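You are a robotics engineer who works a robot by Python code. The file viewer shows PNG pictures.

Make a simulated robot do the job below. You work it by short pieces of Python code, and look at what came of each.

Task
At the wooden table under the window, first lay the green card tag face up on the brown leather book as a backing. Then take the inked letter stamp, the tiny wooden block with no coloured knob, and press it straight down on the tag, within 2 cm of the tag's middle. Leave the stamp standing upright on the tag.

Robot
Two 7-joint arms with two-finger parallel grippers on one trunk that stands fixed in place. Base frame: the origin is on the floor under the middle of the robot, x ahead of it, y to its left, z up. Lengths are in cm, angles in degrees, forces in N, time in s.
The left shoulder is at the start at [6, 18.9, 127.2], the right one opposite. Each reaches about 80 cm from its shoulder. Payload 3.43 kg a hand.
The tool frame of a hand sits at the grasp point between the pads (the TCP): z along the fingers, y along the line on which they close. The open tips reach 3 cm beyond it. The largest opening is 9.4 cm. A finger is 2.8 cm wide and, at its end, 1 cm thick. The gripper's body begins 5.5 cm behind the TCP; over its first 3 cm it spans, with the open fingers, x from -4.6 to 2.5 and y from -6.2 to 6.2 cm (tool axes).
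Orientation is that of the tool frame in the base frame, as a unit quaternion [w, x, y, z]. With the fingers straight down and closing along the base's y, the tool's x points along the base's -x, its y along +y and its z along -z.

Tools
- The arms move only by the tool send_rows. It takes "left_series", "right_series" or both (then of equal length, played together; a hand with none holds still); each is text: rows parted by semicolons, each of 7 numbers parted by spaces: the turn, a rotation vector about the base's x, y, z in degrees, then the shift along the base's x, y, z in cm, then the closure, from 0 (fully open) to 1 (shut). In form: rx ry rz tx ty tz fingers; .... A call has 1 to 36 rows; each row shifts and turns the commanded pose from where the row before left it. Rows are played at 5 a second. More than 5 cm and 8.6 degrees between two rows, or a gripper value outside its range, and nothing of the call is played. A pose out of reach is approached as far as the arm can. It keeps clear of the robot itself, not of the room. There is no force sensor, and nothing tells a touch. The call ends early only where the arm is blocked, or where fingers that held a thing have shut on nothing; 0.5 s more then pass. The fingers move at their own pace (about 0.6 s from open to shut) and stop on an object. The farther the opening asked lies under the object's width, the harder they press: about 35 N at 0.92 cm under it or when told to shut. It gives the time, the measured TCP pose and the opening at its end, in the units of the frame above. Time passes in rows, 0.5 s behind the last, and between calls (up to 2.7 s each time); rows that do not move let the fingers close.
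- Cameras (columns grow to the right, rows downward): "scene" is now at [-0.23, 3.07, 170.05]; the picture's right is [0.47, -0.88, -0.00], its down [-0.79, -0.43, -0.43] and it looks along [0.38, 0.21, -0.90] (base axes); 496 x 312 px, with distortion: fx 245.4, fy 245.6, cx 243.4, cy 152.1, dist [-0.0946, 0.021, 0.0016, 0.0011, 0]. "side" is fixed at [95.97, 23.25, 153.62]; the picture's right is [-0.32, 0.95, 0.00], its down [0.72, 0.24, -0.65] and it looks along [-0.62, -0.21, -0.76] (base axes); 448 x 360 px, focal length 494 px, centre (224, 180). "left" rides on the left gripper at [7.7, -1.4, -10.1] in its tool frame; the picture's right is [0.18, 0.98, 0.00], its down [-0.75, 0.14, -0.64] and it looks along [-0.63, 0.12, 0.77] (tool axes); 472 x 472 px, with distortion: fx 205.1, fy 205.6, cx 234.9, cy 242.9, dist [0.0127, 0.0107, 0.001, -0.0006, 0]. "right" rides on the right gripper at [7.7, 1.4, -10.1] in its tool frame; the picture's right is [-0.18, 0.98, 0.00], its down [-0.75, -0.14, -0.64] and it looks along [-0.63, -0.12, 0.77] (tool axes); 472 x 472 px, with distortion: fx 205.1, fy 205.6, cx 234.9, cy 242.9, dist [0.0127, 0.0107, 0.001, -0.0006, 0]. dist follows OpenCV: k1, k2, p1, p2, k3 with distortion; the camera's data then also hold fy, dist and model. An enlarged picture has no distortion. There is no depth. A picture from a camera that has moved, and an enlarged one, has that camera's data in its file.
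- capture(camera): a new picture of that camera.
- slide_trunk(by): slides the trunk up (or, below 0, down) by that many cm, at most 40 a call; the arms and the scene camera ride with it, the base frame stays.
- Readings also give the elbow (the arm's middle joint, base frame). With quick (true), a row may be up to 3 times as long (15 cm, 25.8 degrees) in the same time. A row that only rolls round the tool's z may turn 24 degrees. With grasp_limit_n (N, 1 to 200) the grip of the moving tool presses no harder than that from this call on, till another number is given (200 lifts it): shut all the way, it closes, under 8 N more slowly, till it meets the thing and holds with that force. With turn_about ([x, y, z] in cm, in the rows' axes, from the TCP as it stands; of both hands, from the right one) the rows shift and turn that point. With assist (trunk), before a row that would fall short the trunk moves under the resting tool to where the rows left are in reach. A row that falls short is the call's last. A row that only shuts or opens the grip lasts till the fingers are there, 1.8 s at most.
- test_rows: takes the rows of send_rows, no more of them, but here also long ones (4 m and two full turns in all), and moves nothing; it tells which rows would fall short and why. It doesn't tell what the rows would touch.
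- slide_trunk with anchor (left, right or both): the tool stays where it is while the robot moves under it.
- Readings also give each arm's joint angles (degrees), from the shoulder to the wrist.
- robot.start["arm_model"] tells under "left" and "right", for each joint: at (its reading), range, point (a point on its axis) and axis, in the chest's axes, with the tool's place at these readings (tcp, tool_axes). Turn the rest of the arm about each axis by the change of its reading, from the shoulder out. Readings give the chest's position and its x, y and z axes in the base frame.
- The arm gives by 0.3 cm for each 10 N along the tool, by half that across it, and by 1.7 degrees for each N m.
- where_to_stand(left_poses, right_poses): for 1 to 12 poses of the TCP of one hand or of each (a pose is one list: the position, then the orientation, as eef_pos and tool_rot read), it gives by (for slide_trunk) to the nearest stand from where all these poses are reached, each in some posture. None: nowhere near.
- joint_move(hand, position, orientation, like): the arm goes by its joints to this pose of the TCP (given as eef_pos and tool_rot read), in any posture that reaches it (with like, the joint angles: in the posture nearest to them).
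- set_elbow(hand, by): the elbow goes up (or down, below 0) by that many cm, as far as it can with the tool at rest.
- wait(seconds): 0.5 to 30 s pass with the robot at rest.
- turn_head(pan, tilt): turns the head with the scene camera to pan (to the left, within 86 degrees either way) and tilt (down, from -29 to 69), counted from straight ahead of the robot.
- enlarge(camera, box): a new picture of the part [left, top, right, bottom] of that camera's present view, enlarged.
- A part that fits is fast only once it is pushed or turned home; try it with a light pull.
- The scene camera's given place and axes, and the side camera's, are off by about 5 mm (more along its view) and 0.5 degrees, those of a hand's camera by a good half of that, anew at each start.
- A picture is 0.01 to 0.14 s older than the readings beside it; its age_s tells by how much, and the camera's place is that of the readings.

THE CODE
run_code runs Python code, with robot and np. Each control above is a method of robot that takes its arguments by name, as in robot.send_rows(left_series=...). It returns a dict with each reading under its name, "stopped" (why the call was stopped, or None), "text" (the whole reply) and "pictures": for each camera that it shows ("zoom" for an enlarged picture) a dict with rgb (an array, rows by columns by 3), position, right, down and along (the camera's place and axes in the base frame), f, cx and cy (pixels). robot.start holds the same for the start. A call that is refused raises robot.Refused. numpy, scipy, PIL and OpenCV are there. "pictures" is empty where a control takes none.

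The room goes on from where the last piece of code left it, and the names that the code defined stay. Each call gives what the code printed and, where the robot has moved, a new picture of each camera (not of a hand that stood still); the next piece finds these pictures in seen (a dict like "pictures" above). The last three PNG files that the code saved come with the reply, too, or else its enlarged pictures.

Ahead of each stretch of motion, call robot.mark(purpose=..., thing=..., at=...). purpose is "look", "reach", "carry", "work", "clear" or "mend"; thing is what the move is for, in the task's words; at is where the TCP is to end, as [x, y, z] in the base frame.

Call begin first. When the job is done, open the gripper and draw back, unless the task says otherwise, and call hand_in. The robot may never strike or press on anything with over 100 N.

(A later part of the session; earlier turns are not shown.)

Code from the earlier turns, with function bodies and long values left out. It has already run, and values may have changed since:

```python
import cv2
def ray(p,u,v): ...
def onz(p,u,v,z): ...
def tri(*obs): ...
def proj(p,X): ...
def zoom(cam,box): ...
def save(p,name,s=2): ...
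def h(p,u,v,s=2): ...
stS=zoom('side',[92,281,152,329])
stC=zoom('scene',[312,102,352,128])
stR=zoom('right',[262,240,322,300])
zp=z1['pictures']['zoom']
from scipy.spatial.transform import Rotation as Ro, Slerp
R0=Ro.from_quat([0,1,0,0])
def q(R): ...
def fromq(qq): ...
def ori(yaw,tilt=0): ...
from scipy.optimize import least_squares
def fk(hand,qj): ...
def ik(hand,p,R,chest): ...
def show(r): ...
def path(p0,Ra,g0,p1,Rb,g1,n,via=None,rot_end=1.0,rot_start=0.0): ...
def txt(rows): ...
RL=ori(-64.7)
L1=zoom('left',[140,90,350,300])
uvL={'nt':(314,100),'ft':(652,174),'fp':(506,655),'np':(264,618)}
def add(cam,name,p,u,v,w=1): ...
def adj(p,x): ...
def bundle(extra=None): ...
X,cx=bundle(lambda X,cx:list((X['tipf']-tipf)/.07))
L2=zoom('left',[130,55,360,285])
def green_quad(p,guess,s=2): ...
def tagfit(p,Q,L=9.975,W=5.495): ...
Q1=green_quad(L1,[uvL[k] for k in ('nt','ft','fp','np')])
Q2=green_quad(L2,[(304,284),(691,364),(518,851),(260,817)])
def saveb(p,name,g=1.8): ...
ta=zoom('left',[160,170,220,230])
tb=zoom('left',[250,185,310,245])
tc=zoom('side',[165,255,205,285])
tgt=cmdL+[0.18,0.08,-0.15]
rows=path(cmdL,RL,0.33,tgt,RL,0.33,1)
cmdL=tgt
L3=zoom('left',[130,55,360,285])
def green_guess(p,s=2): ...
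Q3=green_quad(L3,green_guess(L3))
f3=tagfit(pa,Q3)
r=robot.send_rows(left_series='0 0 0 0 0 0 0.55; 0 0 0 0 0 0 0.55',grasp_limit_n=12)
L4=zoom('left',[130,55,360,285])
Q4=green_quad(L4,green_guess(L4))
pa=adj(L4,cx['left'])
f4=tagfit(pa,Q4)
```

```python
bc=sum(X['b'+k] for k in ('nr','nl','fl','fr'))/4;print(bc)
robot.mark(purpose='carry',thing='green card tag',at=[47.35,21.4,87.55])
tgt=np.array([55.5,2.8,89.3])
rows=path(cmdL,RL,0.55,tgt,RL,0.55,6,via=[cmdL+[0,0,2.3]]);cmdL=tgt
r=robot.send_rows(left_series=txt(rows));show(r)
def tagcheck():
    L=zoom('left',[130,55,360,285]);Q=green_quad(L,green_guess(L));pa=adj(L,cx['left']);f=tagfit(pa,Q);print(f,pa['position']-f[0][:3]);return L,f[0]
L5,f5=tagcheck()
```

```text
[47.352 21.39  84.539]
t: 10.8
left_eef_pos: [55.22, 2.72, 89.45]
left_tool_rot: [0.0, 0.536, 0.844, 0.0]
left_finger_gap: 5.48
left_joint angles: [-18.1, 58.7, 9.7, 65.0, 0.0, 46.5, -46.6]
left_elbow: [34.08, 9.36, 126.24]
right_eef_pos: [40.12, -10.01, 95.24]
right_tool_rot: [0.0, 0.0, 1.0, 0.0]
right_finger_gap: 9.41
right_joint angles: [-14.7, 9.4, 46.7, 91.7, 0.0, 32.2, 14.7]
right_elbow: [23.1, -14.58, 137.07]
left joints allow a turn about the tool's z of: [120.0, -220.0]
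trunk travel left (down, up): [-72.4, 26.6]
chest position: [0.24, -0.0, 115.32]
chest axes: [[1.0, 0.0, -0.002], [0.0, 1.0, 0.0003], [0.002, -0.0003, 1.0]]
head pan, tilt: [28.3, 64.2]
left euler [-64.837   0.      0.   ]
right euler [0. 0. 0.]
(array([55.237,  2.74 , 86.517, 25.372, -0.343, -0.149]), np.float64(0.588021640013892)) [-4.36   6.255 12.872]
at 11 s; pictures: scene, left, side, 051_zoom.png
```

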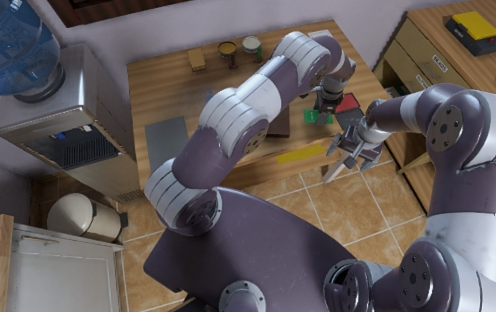

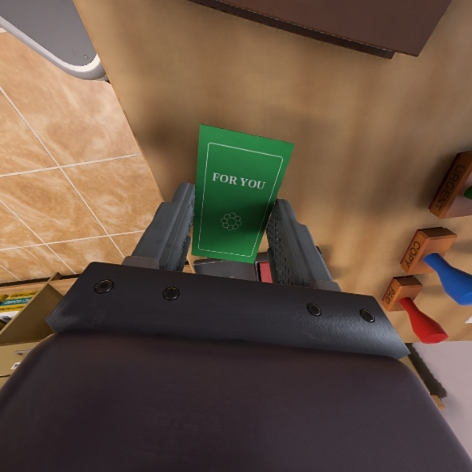

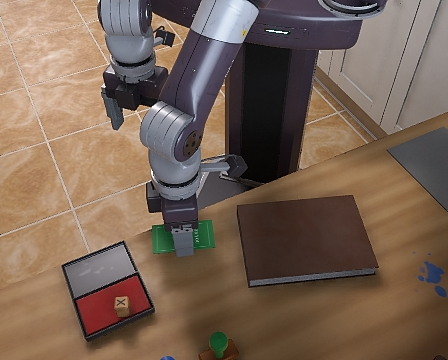

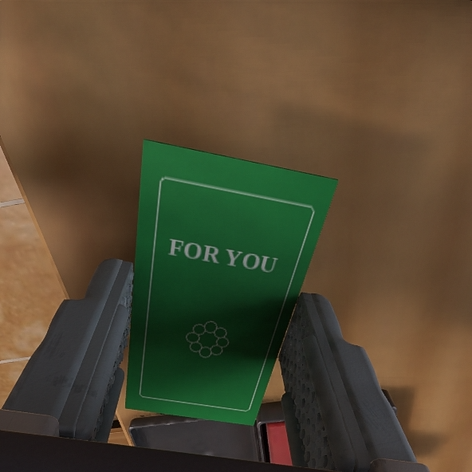

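```python
tgt=np.array([47.5,21.4,87.43])
rows=path(cmdL,RL,0.55,tgt,RL,0.55,15,via=[[52.5,9.5,90.3],[47.5,21.4,91]]);cmdL=tgt
print(robot.test_rows(left_series=txt(rows))['text'])
r=robot.send_rows(left_series=txt(rows));show(r)
L6,f6=tagcheck()
S6=zoom('side',[262,200,352,272]);save(L6,'a.png');save(S6,'b.png')
```

```text
every row is in reach
t: 14.2
left_eef_pos: [47.27, 21.41, 87.5]
left_tool_rot: [0.0, 0.536, 0.844, 0.0]
left_finger_gap: 5.48
left_joint angles: [3.5, 41.4, 22.9, 89.8, 0.0, 25.9, -68.2]
left_elbow: [32.37, 20.39, 130.78]
right_eef_pos: [40.09, -9.97, 95.25]
right_tool_rot: [0.0, 0.0, 1.0, 0.0]
right_finger_gap: 9.41
right_joint angles: [-14.7, 9.5, 46.7, 91.6, 0.0, 32.2, 14.7]
right_elbow: [23.21, -14.63, 136.65]
left joints allow a turn about the tool's z of: [100.0, -240.0]
trunk travel left (down, up): [-72.4, 26.6]
chest position: [0.1, 0.1, 115.16]
chest axes: [[1.0, 0.0, -0.0015], [0.0, 1.0, -0.0002], [0.0015, 0.0002, 1.0]]
head pan, tilt: [28.3, 64.2]
left euler [-64.837   0.      0.   ]
right euler [0. 0. 0.]
(array([47.285, 21.318, 84.899, 25.222,  0.096, -0.04 ]), np.float64(0.1145883917594972)) [-4.338  6.237 12.81 ]
at 14 s; pictures: scene, left, side, a.png, b.png
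```

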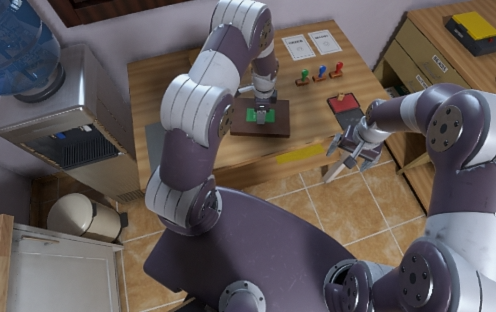

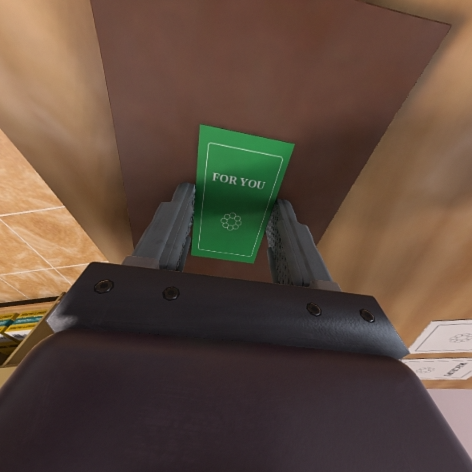

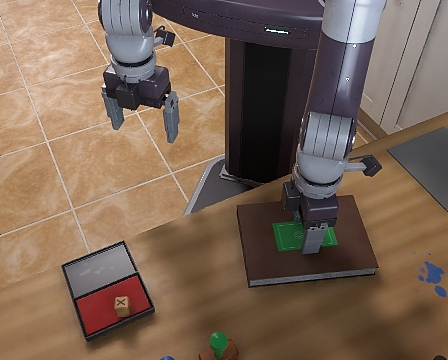

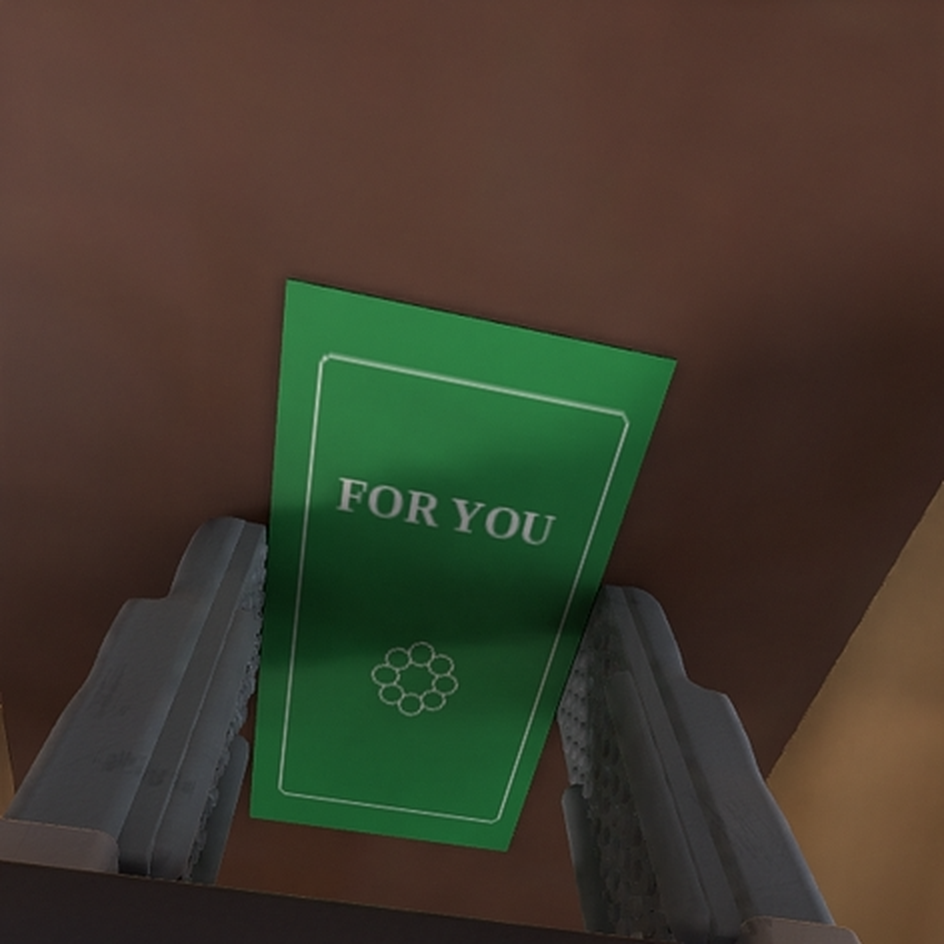

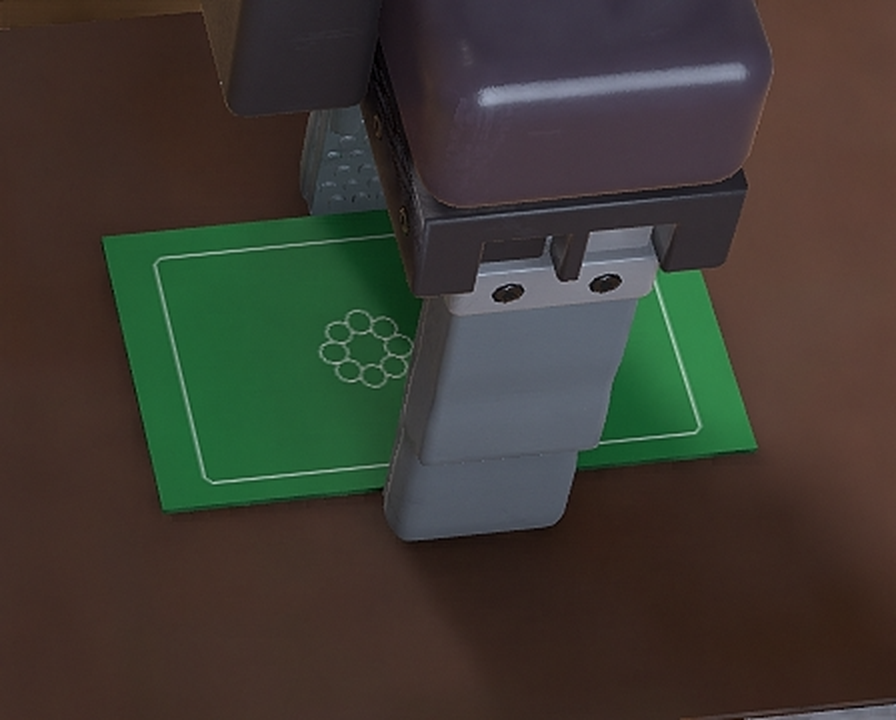

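```python
A=lambda p,c: adj(p,cx[c])
sS,sC,sR=A(stS,'side'),A(stC,'scene'),A(stR,'right')
top=X['stamp'];P=[onz(*h(sS,*uv),top[2]) for uv in [(357,251),(521,237),(516,388),(350,404)]]
print(P,np.mean(P,0));d=P[3]+P[2]-P[0]-P[1];w=P[1]+P[2]-P[0]-P[3];print(np.degrees(np.arctan2(d[1],d[0])),np.degrees(np.arctan2(w[1],w[0])))
print('pad',tri((A(zp,'side'),218,150),h(sR,410,92)),tri(h(sC,212,365),h(sR,711,266)))
print('rim',tri((A(zp,'side'),260,234),h(sR,756,282)),tri((A(zp,'side'),220,141),h(sR,402,72)))
def onplane(p,u,v,p0,n):
    o,d=ray(p,u,v);return o+d*((p0-o)@n)/(d@n)
n=np.array([np.cos(np.radians(24)),np.sin(np.radians(24)),0])
for uv in ((402,395),(507,350),(405,410),(510,366),(440,541),(548,494)): print(onplane(*h(sR,*uv),top-n*1.0,n))
for uv in ((397,543),(555,529),(355,432),(520,416)): print(onplane(*h(sS,*uv),top+n*1.0,n))
sc=A(seen['scene'],'scene')
for uv in ((336,75),(320,78),(303,82)): print('other',onz(sc,*uv,83))
RR=ori(24,30);zt=RR.apply([0,0,1])
grasp=np.array([top[0],top[1],85.6])-zt*2.0;print('grasp',grasp,'lowest',grasp+RR.apply([1.4,0,3]))
pre=grasp-zt*4.5;print(pre)
pR=np.array([40.1,-10.0,95.24])
rowsR=[[0,0,0,0,0,0,0]]*2+path(pR,R0,0,pre,RR,0.5,14,via=[[60,-6,96.5]],rot_end=0.85)
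tL=np.array([37,40,103.])
rowsL=[[0,0,0,0,0,0,0.25],[0,0,0,0,0,0.3,0.2]]+path(cmdL+[0,0,.3],RL,0.2,tL,RL,0.0,14,via=[cmdL+[0,0,7],cmdL+[-2,4,14]])
print(robot.test_rows(left_series=txt(rowsL),right_series=txt(rowsR))['text'])
print([np.linalg.norm(np.array(x)[:,3:6],axis=1).max() for x in (rowsL,rowsR)])
```

```text
[array([68.694, -2.604, 86.665]), array([68.044, -1.131, 86.665]), array([69.528, -0.474, 86.665]), array([70.191, -1.936, 86.665])] [69.114 -1.536 86.665]
23.968609064213705 114.08852378746913
pad (array([62.751, -2.351, 83.36 ]), [0.03, 0.03]) (array([67.119,  1.871, 83.176]), [0.02, 0.02])
rim (array([67.279,  2.526, 83.396]), [0.07, 0.07]) (array([62.2  , -2.462, 83.534]), [0.05, 0.05])
[68.525 -2.665 83.604]
[67.842 -1.13  83.612]
[68.532 -2.679 83.904]
[67.853 -1.155 83.926]
[68.534 -2.684 86.467]
[67.862 -1.174 86.426]
[70.344 -1.832 83.961]
[69.706 -0.399 83.951]
[70.35  -1.846 86.428]
[69.699 -0.383 86.451]
other [80.934  3.254 83.   ]
other [76.097  8.551 83.   ]
other [70.728 13.876 83.   ]
grasp [68.216 -1.97  87.332] lowest [68.479 -1.853 84.034]
[66.16  -2.885 91.229]
every row is in reach
[np.float64(2.988511434430016), np.float64(2.844407478690569)]
at 14 s; pictures: scene, side
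```

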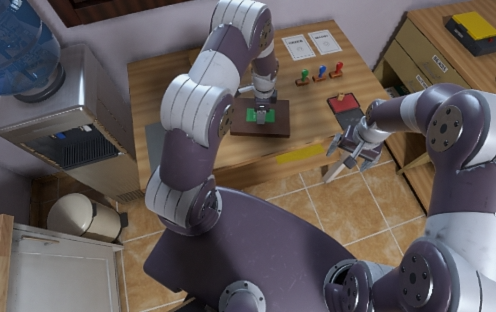

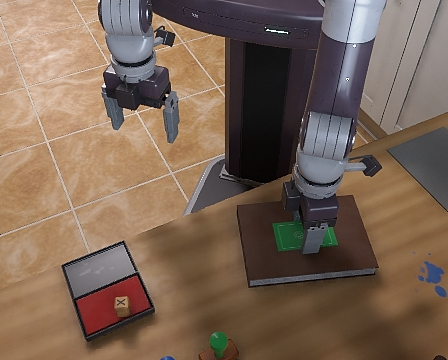

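```python
robot.mark(purpose='clear',thing='green card tag',at=list(tL))
r=robot.send_rows(left_series=txt(rowsL));cmdL=tL;print(r['stopped'],r['left_eef_pos'])
robot.mark(purpose='reach',thing='inked letter stamp',at=[68.2,-2.0,87.5])
r=robot.send_rows(right_series=txt(rowsR[2:]));cmdR=pre;show(r);r7=r
R7=zoom('right',[170,130,300,260]);S7=zoom('side',[262,200,352,272]);C7=zoom('scene',[318,80,368,112])
save(R7,'a.png');save(S7,'b.png');save(C7,'c.png')
```

```text
None [36.9, 39.76, 103.17]
t: 22.7
left_eef_pos: [36.9, 39.78, 103.16]
left_tool_rot: [0.001, 0.535, 0.845, -0.003]
left_finger_gap: 9.42
left_joint angles: [34.4, 16.8, 17.9, 103.5, 0.3, 42.0, -99.4]
left_elbow: [19.51, 28.16, 141.25]
right_eef_pos: [66.25, -2.82, 91.19]
right_tool_rot: [0.253, -0.199, 0.945, 0.052]
right_finger_gap: 4.88
right_joint angles: [-13.1, 52.1, 31.3, 45.6, 14.3, 22.1, -22.7]
right_elbow: [33.93, -12.33, 123.42]
right joints allow a turn about the tool's z of: [200.0, -150.0]
trunk travel left (down, up): [-72.4, 26.6]
chest position: [0.31, 0.13, 115.18]
chest axes: [[1.0, 0.0, -0.002], [0.0, 1.0, -0.0009], [0.002, 0.0009, 1.0]]
head pan, tilt: [28.3, 64.2]
left euler [-64.678  -0.281  -0.229]
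right euler [ 23.826 -29.947  -0.16 ]
at 23 s; pictures: scene, right, left, side, a.png, b.png, c.png
```

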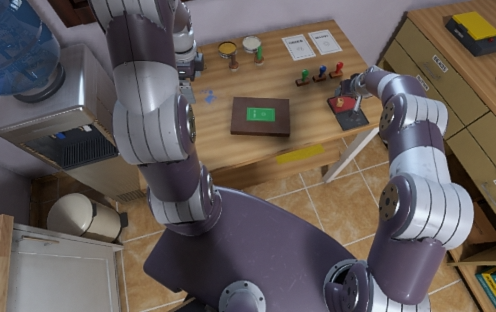

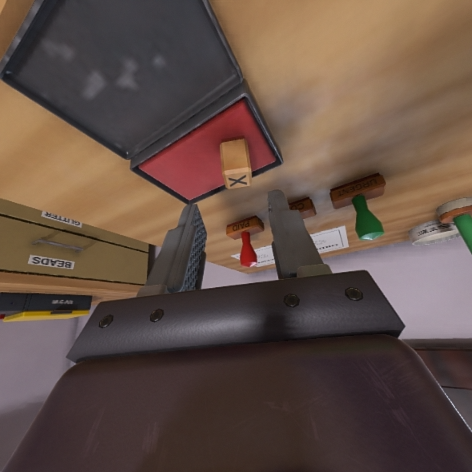

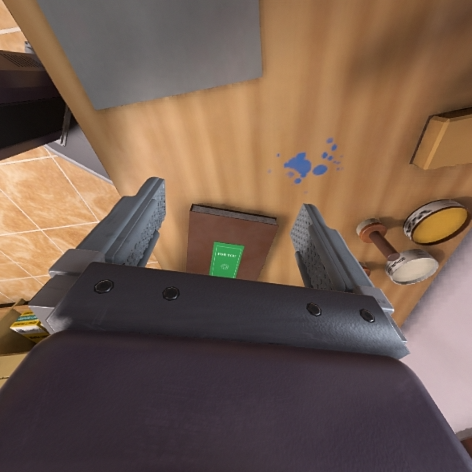

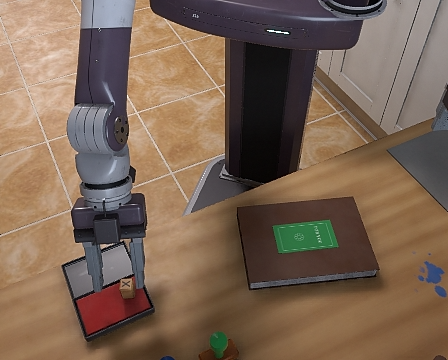

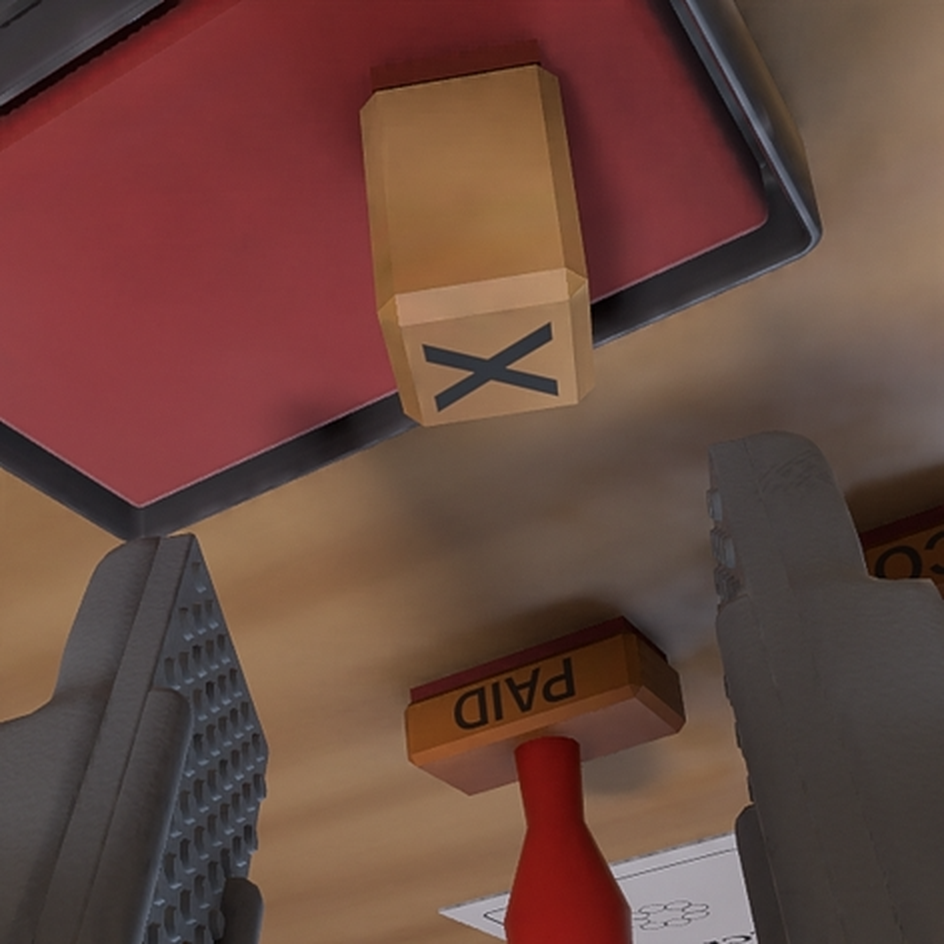

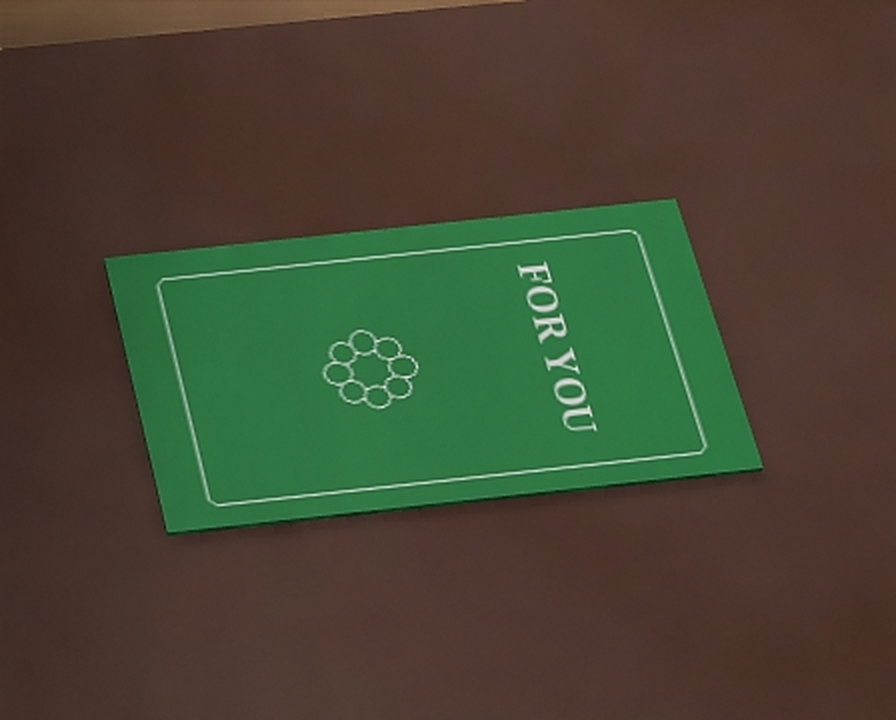

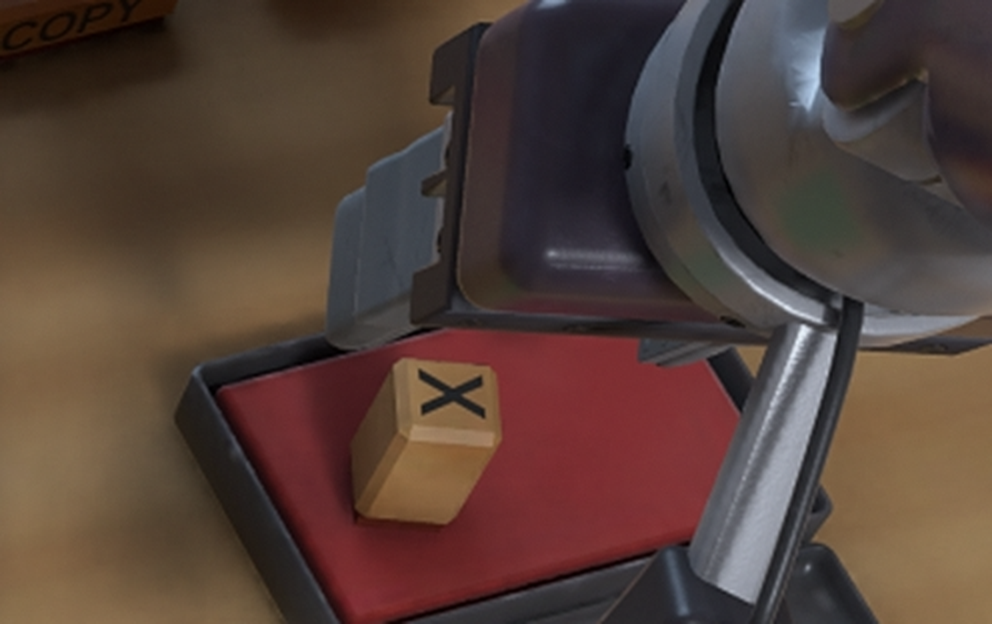

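```python
S8=zoom('side',[92,261,162,317]);save(S8,'a.png')
S9=zoom('side',[225,180,390,300]);save(S9,'b.png')
R8=zoom('right',[180,80,300,200]);save(R8,'c.png')
print(tri(h(A(R7,'right'),490,371),h(A(C7,'scene'),453,394)))
```

```text
(array([66.019, -2.218, 86.84 ]), [0.05, 0.05])
at 23 s; pictures: a.png, b.png, c.png
```

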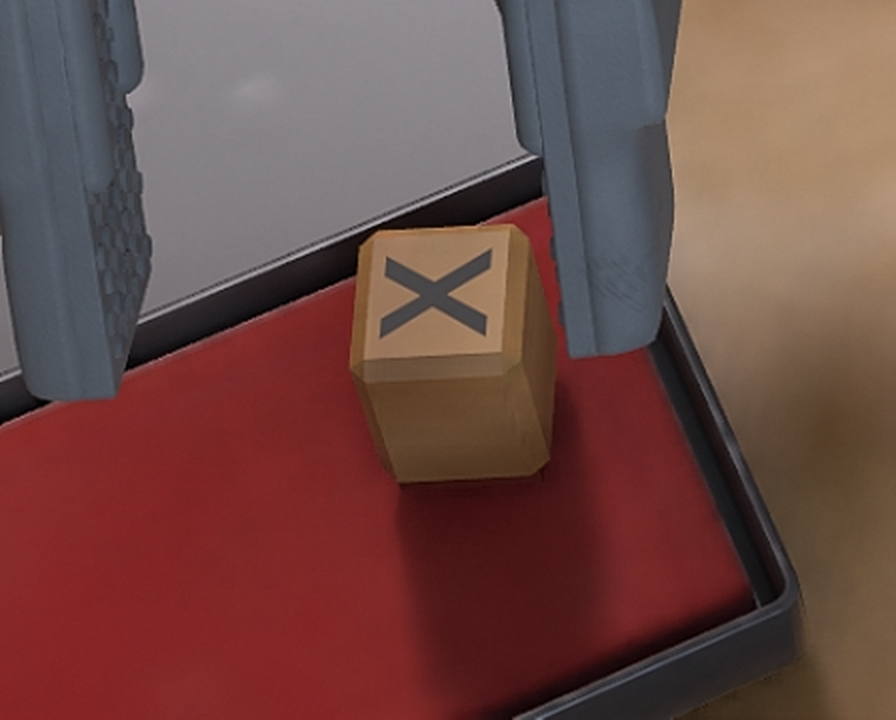

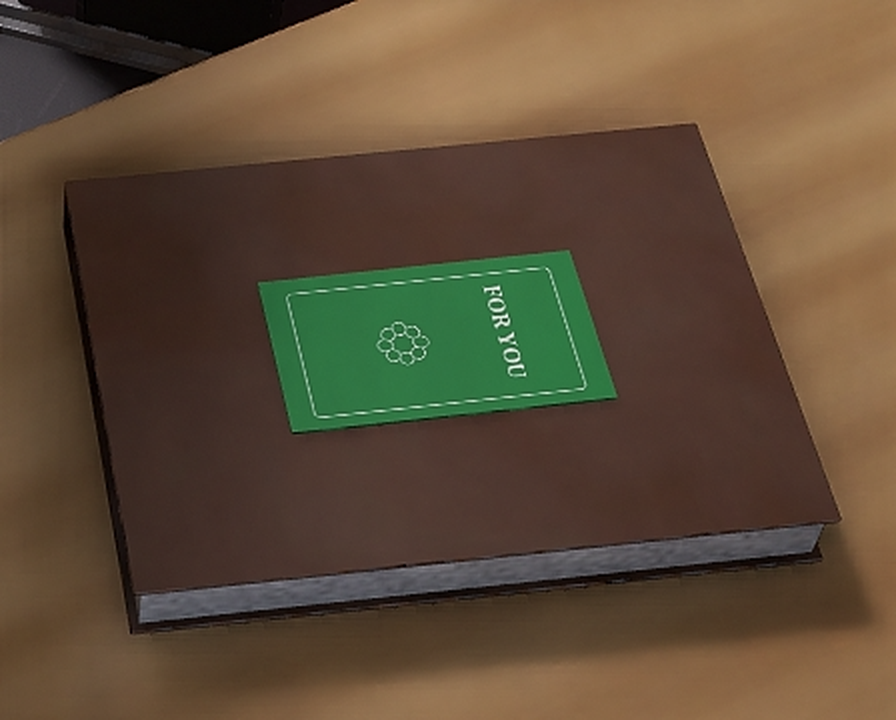

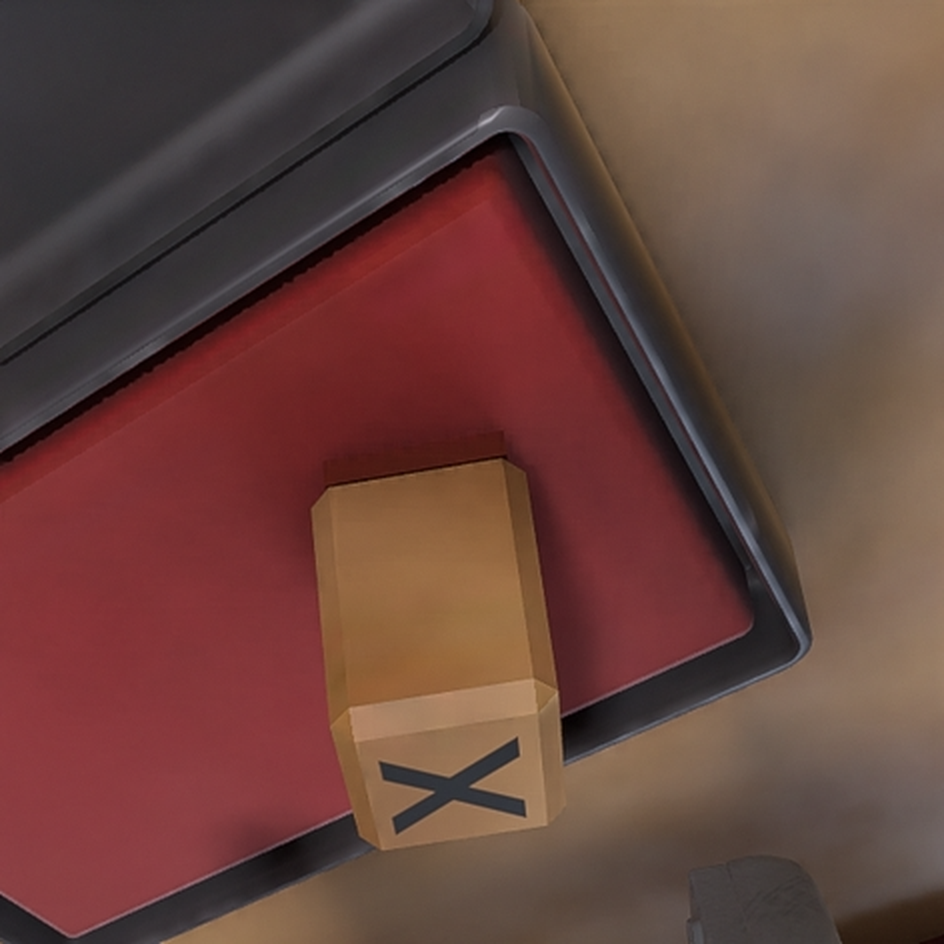

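```python
a7,a8,as8=A(R7,'right'),A(R8,'right'),A(S8,'side')
top,e=tri(h(a7,490,371),h(A(C7,'scene'),453,394),h(as8,435,294));print(top,e,tri(h(a7,490,371),h(as8,435,294)),tri(h(a8,454,790),h(as8,435,294)))
for p,uvs in ((as8,[(373,239),(507,232),(502,352),(364,360)]),(a7,[(400,326),(569,298),(577,402),(424,426)])):
    P=[onz(*h(p,*uv),top[2]) for uv in uvs];d=P[3]+P[2]-P[0]-P[1];w=P[1]+P[2]-P[0]-P[3]
    print(np.mean(P,0),np.degrees(np.arctan2(d[1],d[0])),np.degrees(np.arctan2(w[1],w[0])),np.linalg.norm(d)/2,np.linalg.norm(w)/2)
for uv in ((371,68),(538,38),(374,92),(539,64)): print(onplane(*h(a7,*uv),top-n*1.0,n))
print('rim',tri((A(zp,'side'),260,234),h(a8,805,652)),tri((A(zp,'side'),220,141),h(a8,505,120)))
Rm=fromq(r7['right_tool_rot']);pm=np.array(r7['right_eef_pos'])
for uv in ((193,533),(708,445)): print('tip',Rm.inv().apply(onplane(*h(a7,*uv),pm+Rm.apply([0,0,3]),Rm.apply([0,0,1]))-pm))
for uv in ((117,397),(570,358)): print('tip side',Rm.inv().apply(onplane(*h(as8,*uv),pm+Rm.apply([0,0,3]),Rm.apply([0,0,1]))-pm))
TC=[onz(*h(A(S7,'side'),*uv),84.68) for uv in ((105,259),(675,199),(763,466),(167,531))];tagc=np.mean(TC,0);print('tag',tagc)
```

```text
[66.158 -2.19  86.709] [0.06, 0.06, 0.02] (array([66.193, -2.173, 86.751]), [0.02, 0.02]) (array([66.19 , -2.164, 86.752]), [0.01, 0.01])
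[66.178 -2.148 86.709] 22.707412769829265 111.92727346862411 1.5869296884321087 1.5903330193263427
[66.172 -2.165 86.709] 21.084605702366158 112.45248842827742 1.59428429014492 1.5934529888949311
[65.558 -3.302 83.719]
[64.877 -1.773 83.774]
[65.554 -3.293 84.035]
[64.887 -1.795 84.105]
rim (array([67.32 ,  2.582, 83.491]), [0.04, 0.04]) (array([62.281, -2.452, 83.639]), [0.09, 0.09])
tip [ 1.326 -2.497  3.   ]
tip [1.339 2.572 3.   ]
tip side [-1.233 -2.453  3.   ]
tip side [-1.2    2.581  3.   ]
tag [47.73  21.542 84.68 ]
at 23 s; pictures: none, as the robot has not moved
```

```python
RR2=ori(22.4,30);zt=RR2.apply([0,0,1])
grasp=np.array([66.18,-2.18,85.8])-zt*2.0-[0.07,0.05,0];print(grasp)
robot.mark(purpose='reach',thing='inked letter stamp',at=[round(float(v),1) for v in grasp])
rows=path(cmdR,RR,0.5,grasp,RR2,0.58,6,via=[grasp+[0,0,2.2]]);cmdR=grasp;RR=RR2
r=robot.send_rows(right_series=txt(rows));show(r);r8=r
R9=zoom('right',[170,130,300,260]);S9=zoom('side',[92,261,162,317]);save(R9,'a.png');save(S9,'b.png')
```

```text
[65.185 -2.611 87.532]
t: 24.4
left_eef_pos: [36.89, 39.79, 103.16]
left_tool_rot: [0.001, 0.535, 0.845, -0.003]
left_finger_gap: 9.42
left_joint angles: [34.4, 16.8, 17.9, 103.5, 0.3, 42.0, -99.4]
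left_elbow: [19.51, 28.16, 141.25]
right_eef_pos: [65.17, -2.56, 87.54]
right_tool_rot: [0.252, -0.19, 0.948, 0.049]
right_finger_gap: 3.86
right_joint angles: [-13.9, 54.7, 33.1, 45.7, 14.2, 17.3, -21.2]
right_elbow: [34.28, -12.11, 121.73]
right joints allow a turn about the tool's z of: [200.0, -150.0]
trunk travel left (down, up): [-72.4, 26.6]
chest position: [0.31, 0.14, 115.18]
chest axes: [[1.0, 0.0, -0.002], [0.0, 1.0, -0.001], [0.002, 0.001, 1.0]]
head pan, tilt: [28.3, 64.2]
left euler [-64.678  -0.281  -0.229]
right euler [ 22.716 -29.74   -0.188]
at 24 s; pictures: scene, right, side, a.png, b.png
```

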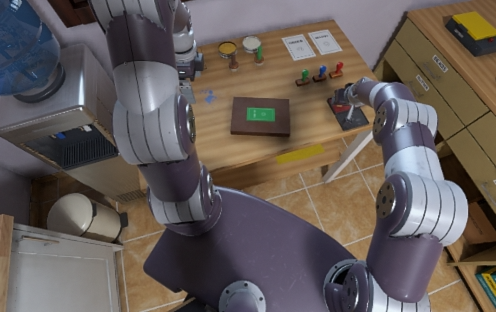

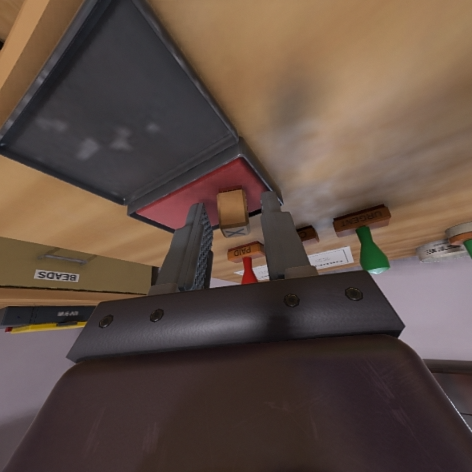

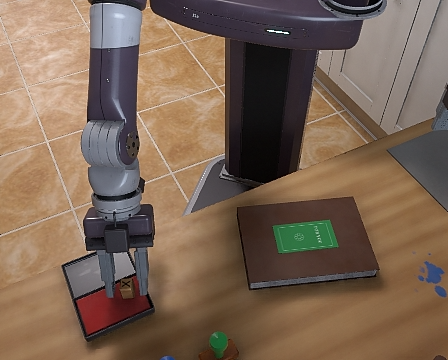

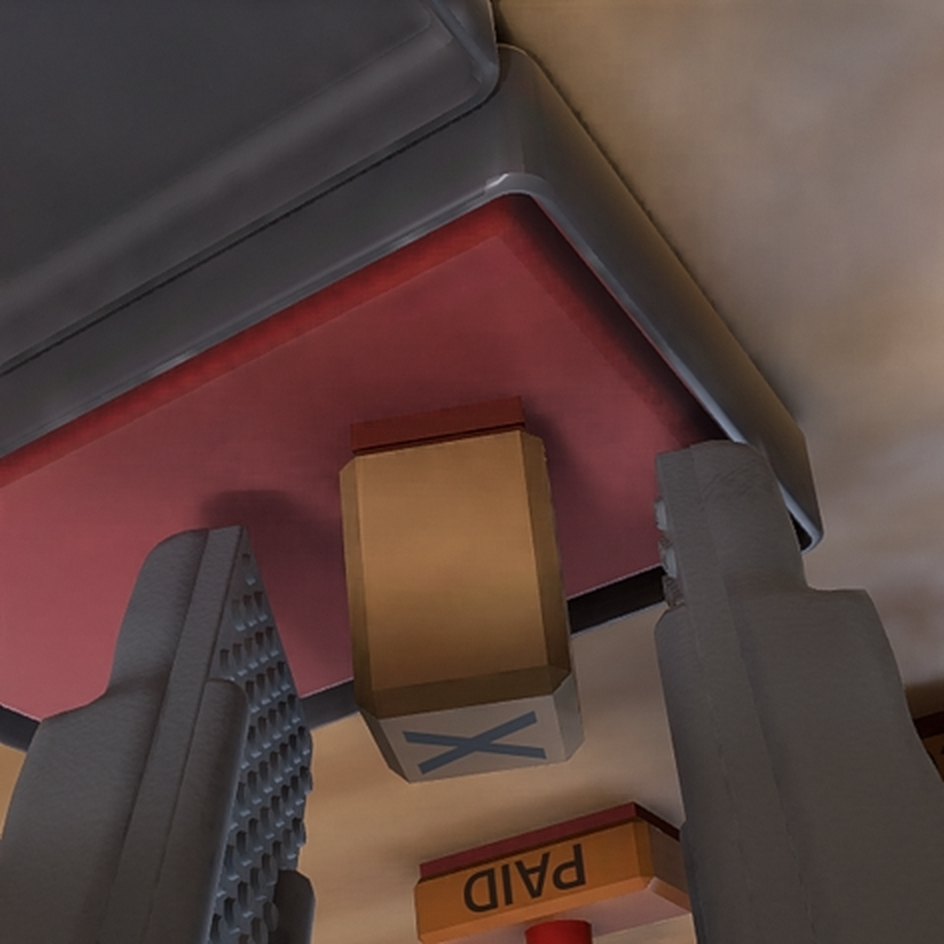

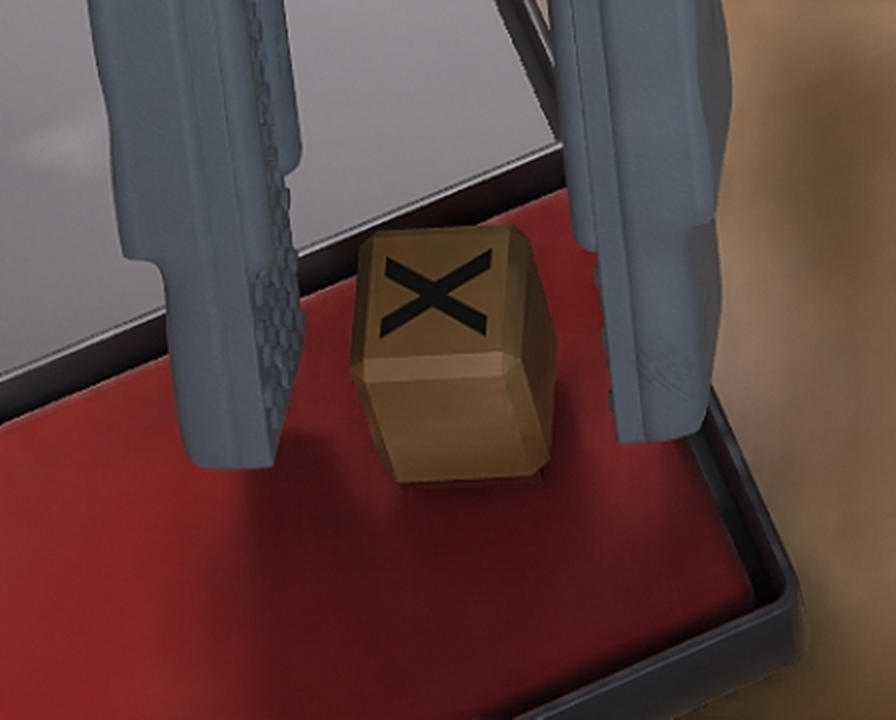

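```python
r=robot.send_rows(right_series='0 0 0 0 0 0 0.74; 0 0 0 0 0 0 1');show(r);r9=r
R10=zoom('right',[170,130,300,260]);S10=zoom('side',[92,261,162,317]);save(R10,'a.png');save(S10,'b.png')
ch=np.array(r['chest position'])
for y in (22.4,30,40,46):
    Rp=ori(y,30);pl=np.array([tagc[0],tagc[1],85.8+1.1])-Rp.apply([0,0,2.0])
    print(y,pl,ik('right',pl,Rp,ch))
    rows=path(cmdR,RR,1,pl+[0,0,1.3],Rp,1,18,via=[cmdR+[0,0,9],pl+[0,0,6]],rot_start=.2,rot_end=.85)
    print(robot.test_rows(right_series=txt(rows))['text'])
```

```text
t: 25.4
left_eef_pos: [36.89, 39.78, 103.16]
left_tool_rot: [0.001, 0.535, 0.845, -0.003]
left_finger_gap: 9.42
left_joint angles: [34.4, 16.8, 17.9, 103.5, 0.3, 42.0, -99.4]
left_elbow: [19.51, 28.16, 141.25]
right_eef_pos: [65.16, -2.61, 87.55]
right_tool_rot: [0.251, -0.19, 0.948, 0.049]
right_finger_gap: 1.87
right_joint angles: [-13.9, 54.8, 32.9, 45.7, 13.9, 17.5, -20.9]
right_elbow: [34.08, -11.99, 121.72]
right joints allow a turn about the tool's z of: [200.0, -150.0]
trunk travel left (down, up): [-72.4, 26.6]
chest position: [0.3, 0.13, 115.19]
chest axes: [[1.0, 0.0, -0.0019], [0.0, 1.0, -0.001], [0.0019, 0.001, 1.0]]
head pan, tilt: [28.3, 64.2]
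left euler [-64.678  -0.281  -0.229]
right euler [ 22.71  -29.631  -0.163]
22.4 [46.805 21.161 88.632] (array([-49.,  41.,  52.,  42., -37.,  22.,  58.]), 0.0)
every row is in reach
30 [46.863 21.042 88.632] (array([-47.,  40.,  51.,  45., -31.,  17.,  45.]), 0.0)
every row is in reach
40 [46.963 20.899 88.632] (array([-45.,  42.,  42.,  56., -15.,  10.,  19.]), 0.0)
every row is in reach
46 [47.035 20.823 88.632] (array([-44.,  43.,  41.,  57.,   7.,   9.,  -9.]), 0.0)
every row is in reach
at 25 s; pictures: scene, right, side, a.png, b.png
```

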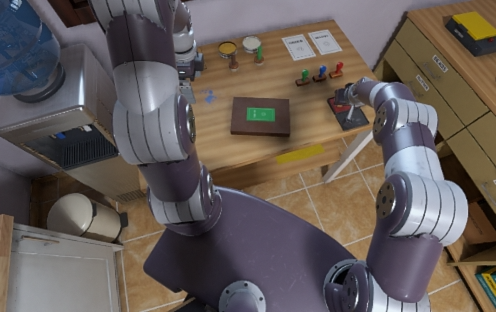

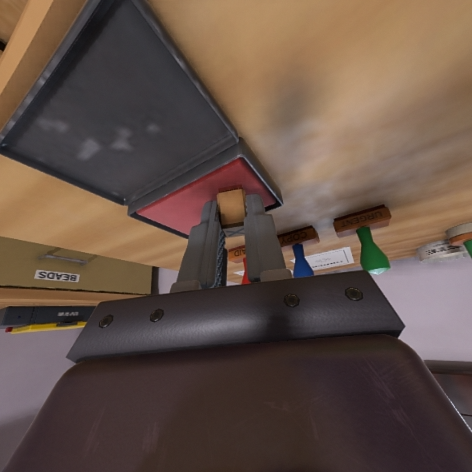

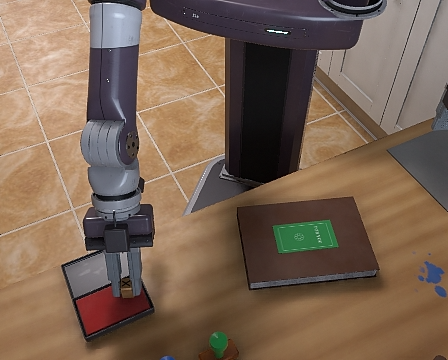

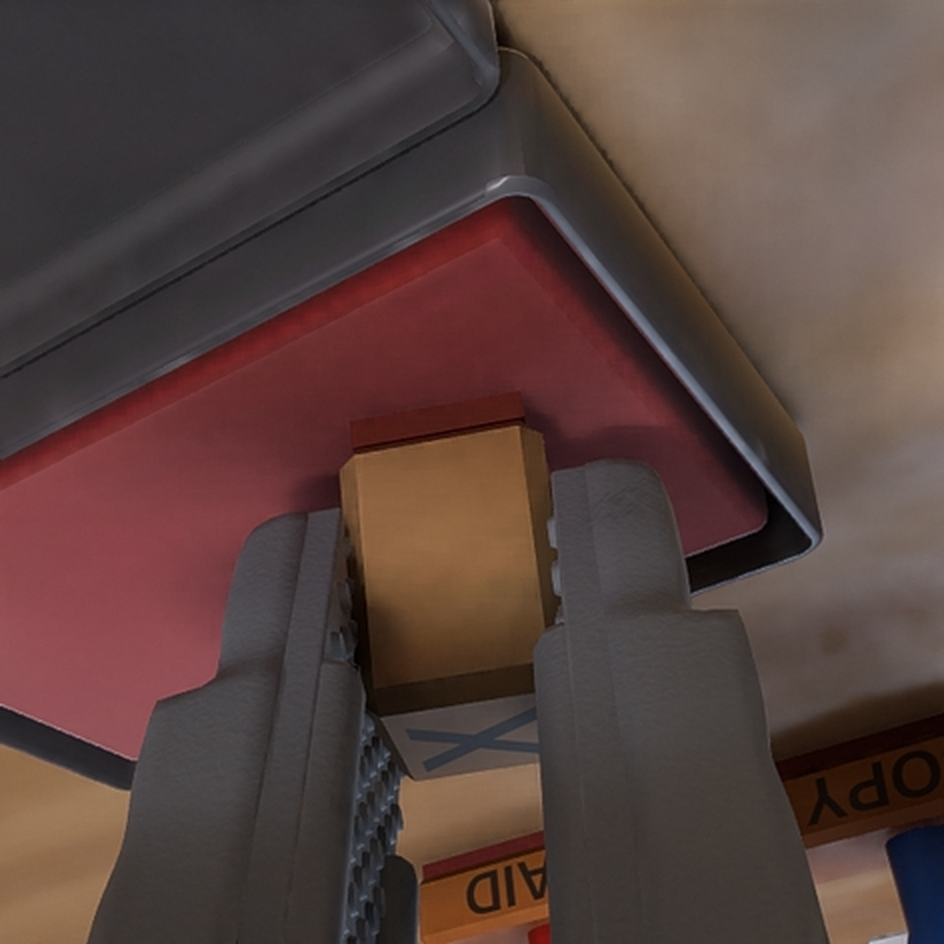

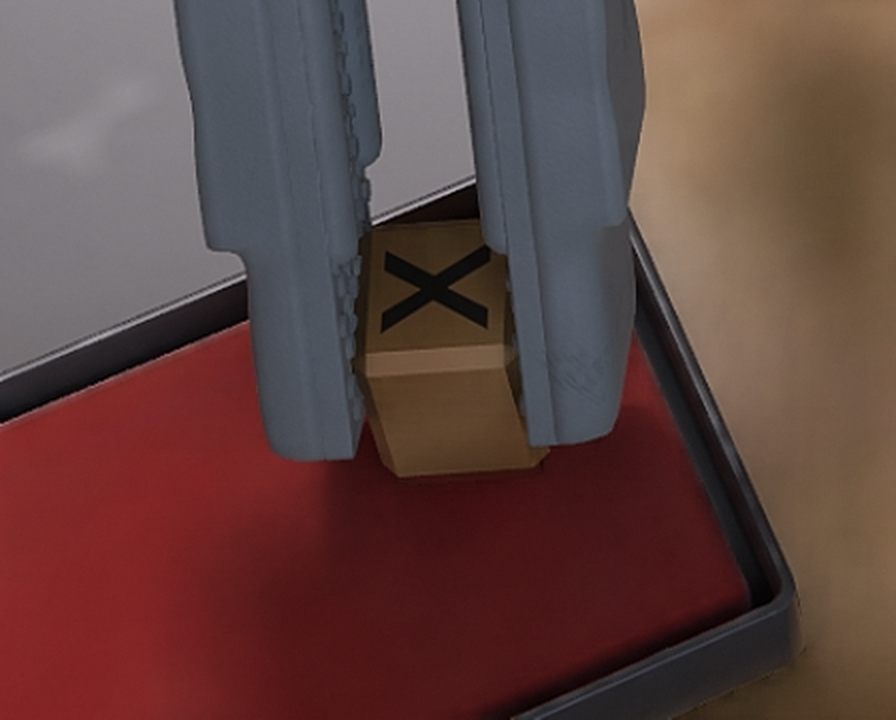

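```python
Rp=ori(25,29.8);pl=np.array([tagc[0],tagc[1],86.9])-Rp.apply([0,0,2.0])
robot.mark(purpose='carry',thing='inked letter stamp',at=[round(float(v),1) for v in pl+[0,0,1.4]])
rows=path(cmdR,RR,1,pl+[0,0,1.4],Rp,1,18,via=[cmdR+[0,0,9],pl+[0,0,6]],rot_start=.2,rot_end=.85);cmdR=pl+[0,0,1.4];RR=Rp
r=robot.send_rows(right_series=txt(rows));show(r);r11=r;print(cmdR)
R11=zoom('right',[130,100,340,310]);S11=zoom('side',[262,200,352,272]);L11=zoom('left',[195,225,255,285])
save(R11,'a.png');save(S11,'b.png');save(L11,'c.png')
```

```text
t: 29.3
left_eef_pos: [36.9, 39.79, 103.15]
left_tool_rot: [0.001, 0.535, 0.845, -0.003]
left_finger_gap: 9.42
left_joint angles: [34.3, 16.8, 17.9, 103.5, 0.2, 42.0, -99.2]
left_elbow: [19.55, 27.97, 141.31]
right_eef_pos: [46.76, 20.99, 89.93]
right_tool_rot: [0.249, -0.208, 0.944, 0.056]
right_finger_gap: 1.87
right_joint angles: [-48.3, 38.9, 48.6, 48.1, -34.5, 20.0, 53.6]
right_elbow: [23.46, 0.27, 124.81]
right joints allow a turn about the tool's z of: [130.0, -250.0]
trunk travel left (down, up): [-72.4, 26.6]
chest position: [0.25, 0.2, 115.1]
chest axes: [[1.0, 0.0, -0.0014], [0.0, 1.0, -0.0017], [0.0014, 0.0017, 1.0]]
head pan, tilt: [28.3, 64.2]
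left euler [-64.678  -0.281  -0.229]
right euler [ 24.815 -29.58    0.141]
[46.829 21.122 90.036]
at 29 s; pictures: scene, right, side, a.png, b.png, c.png
```

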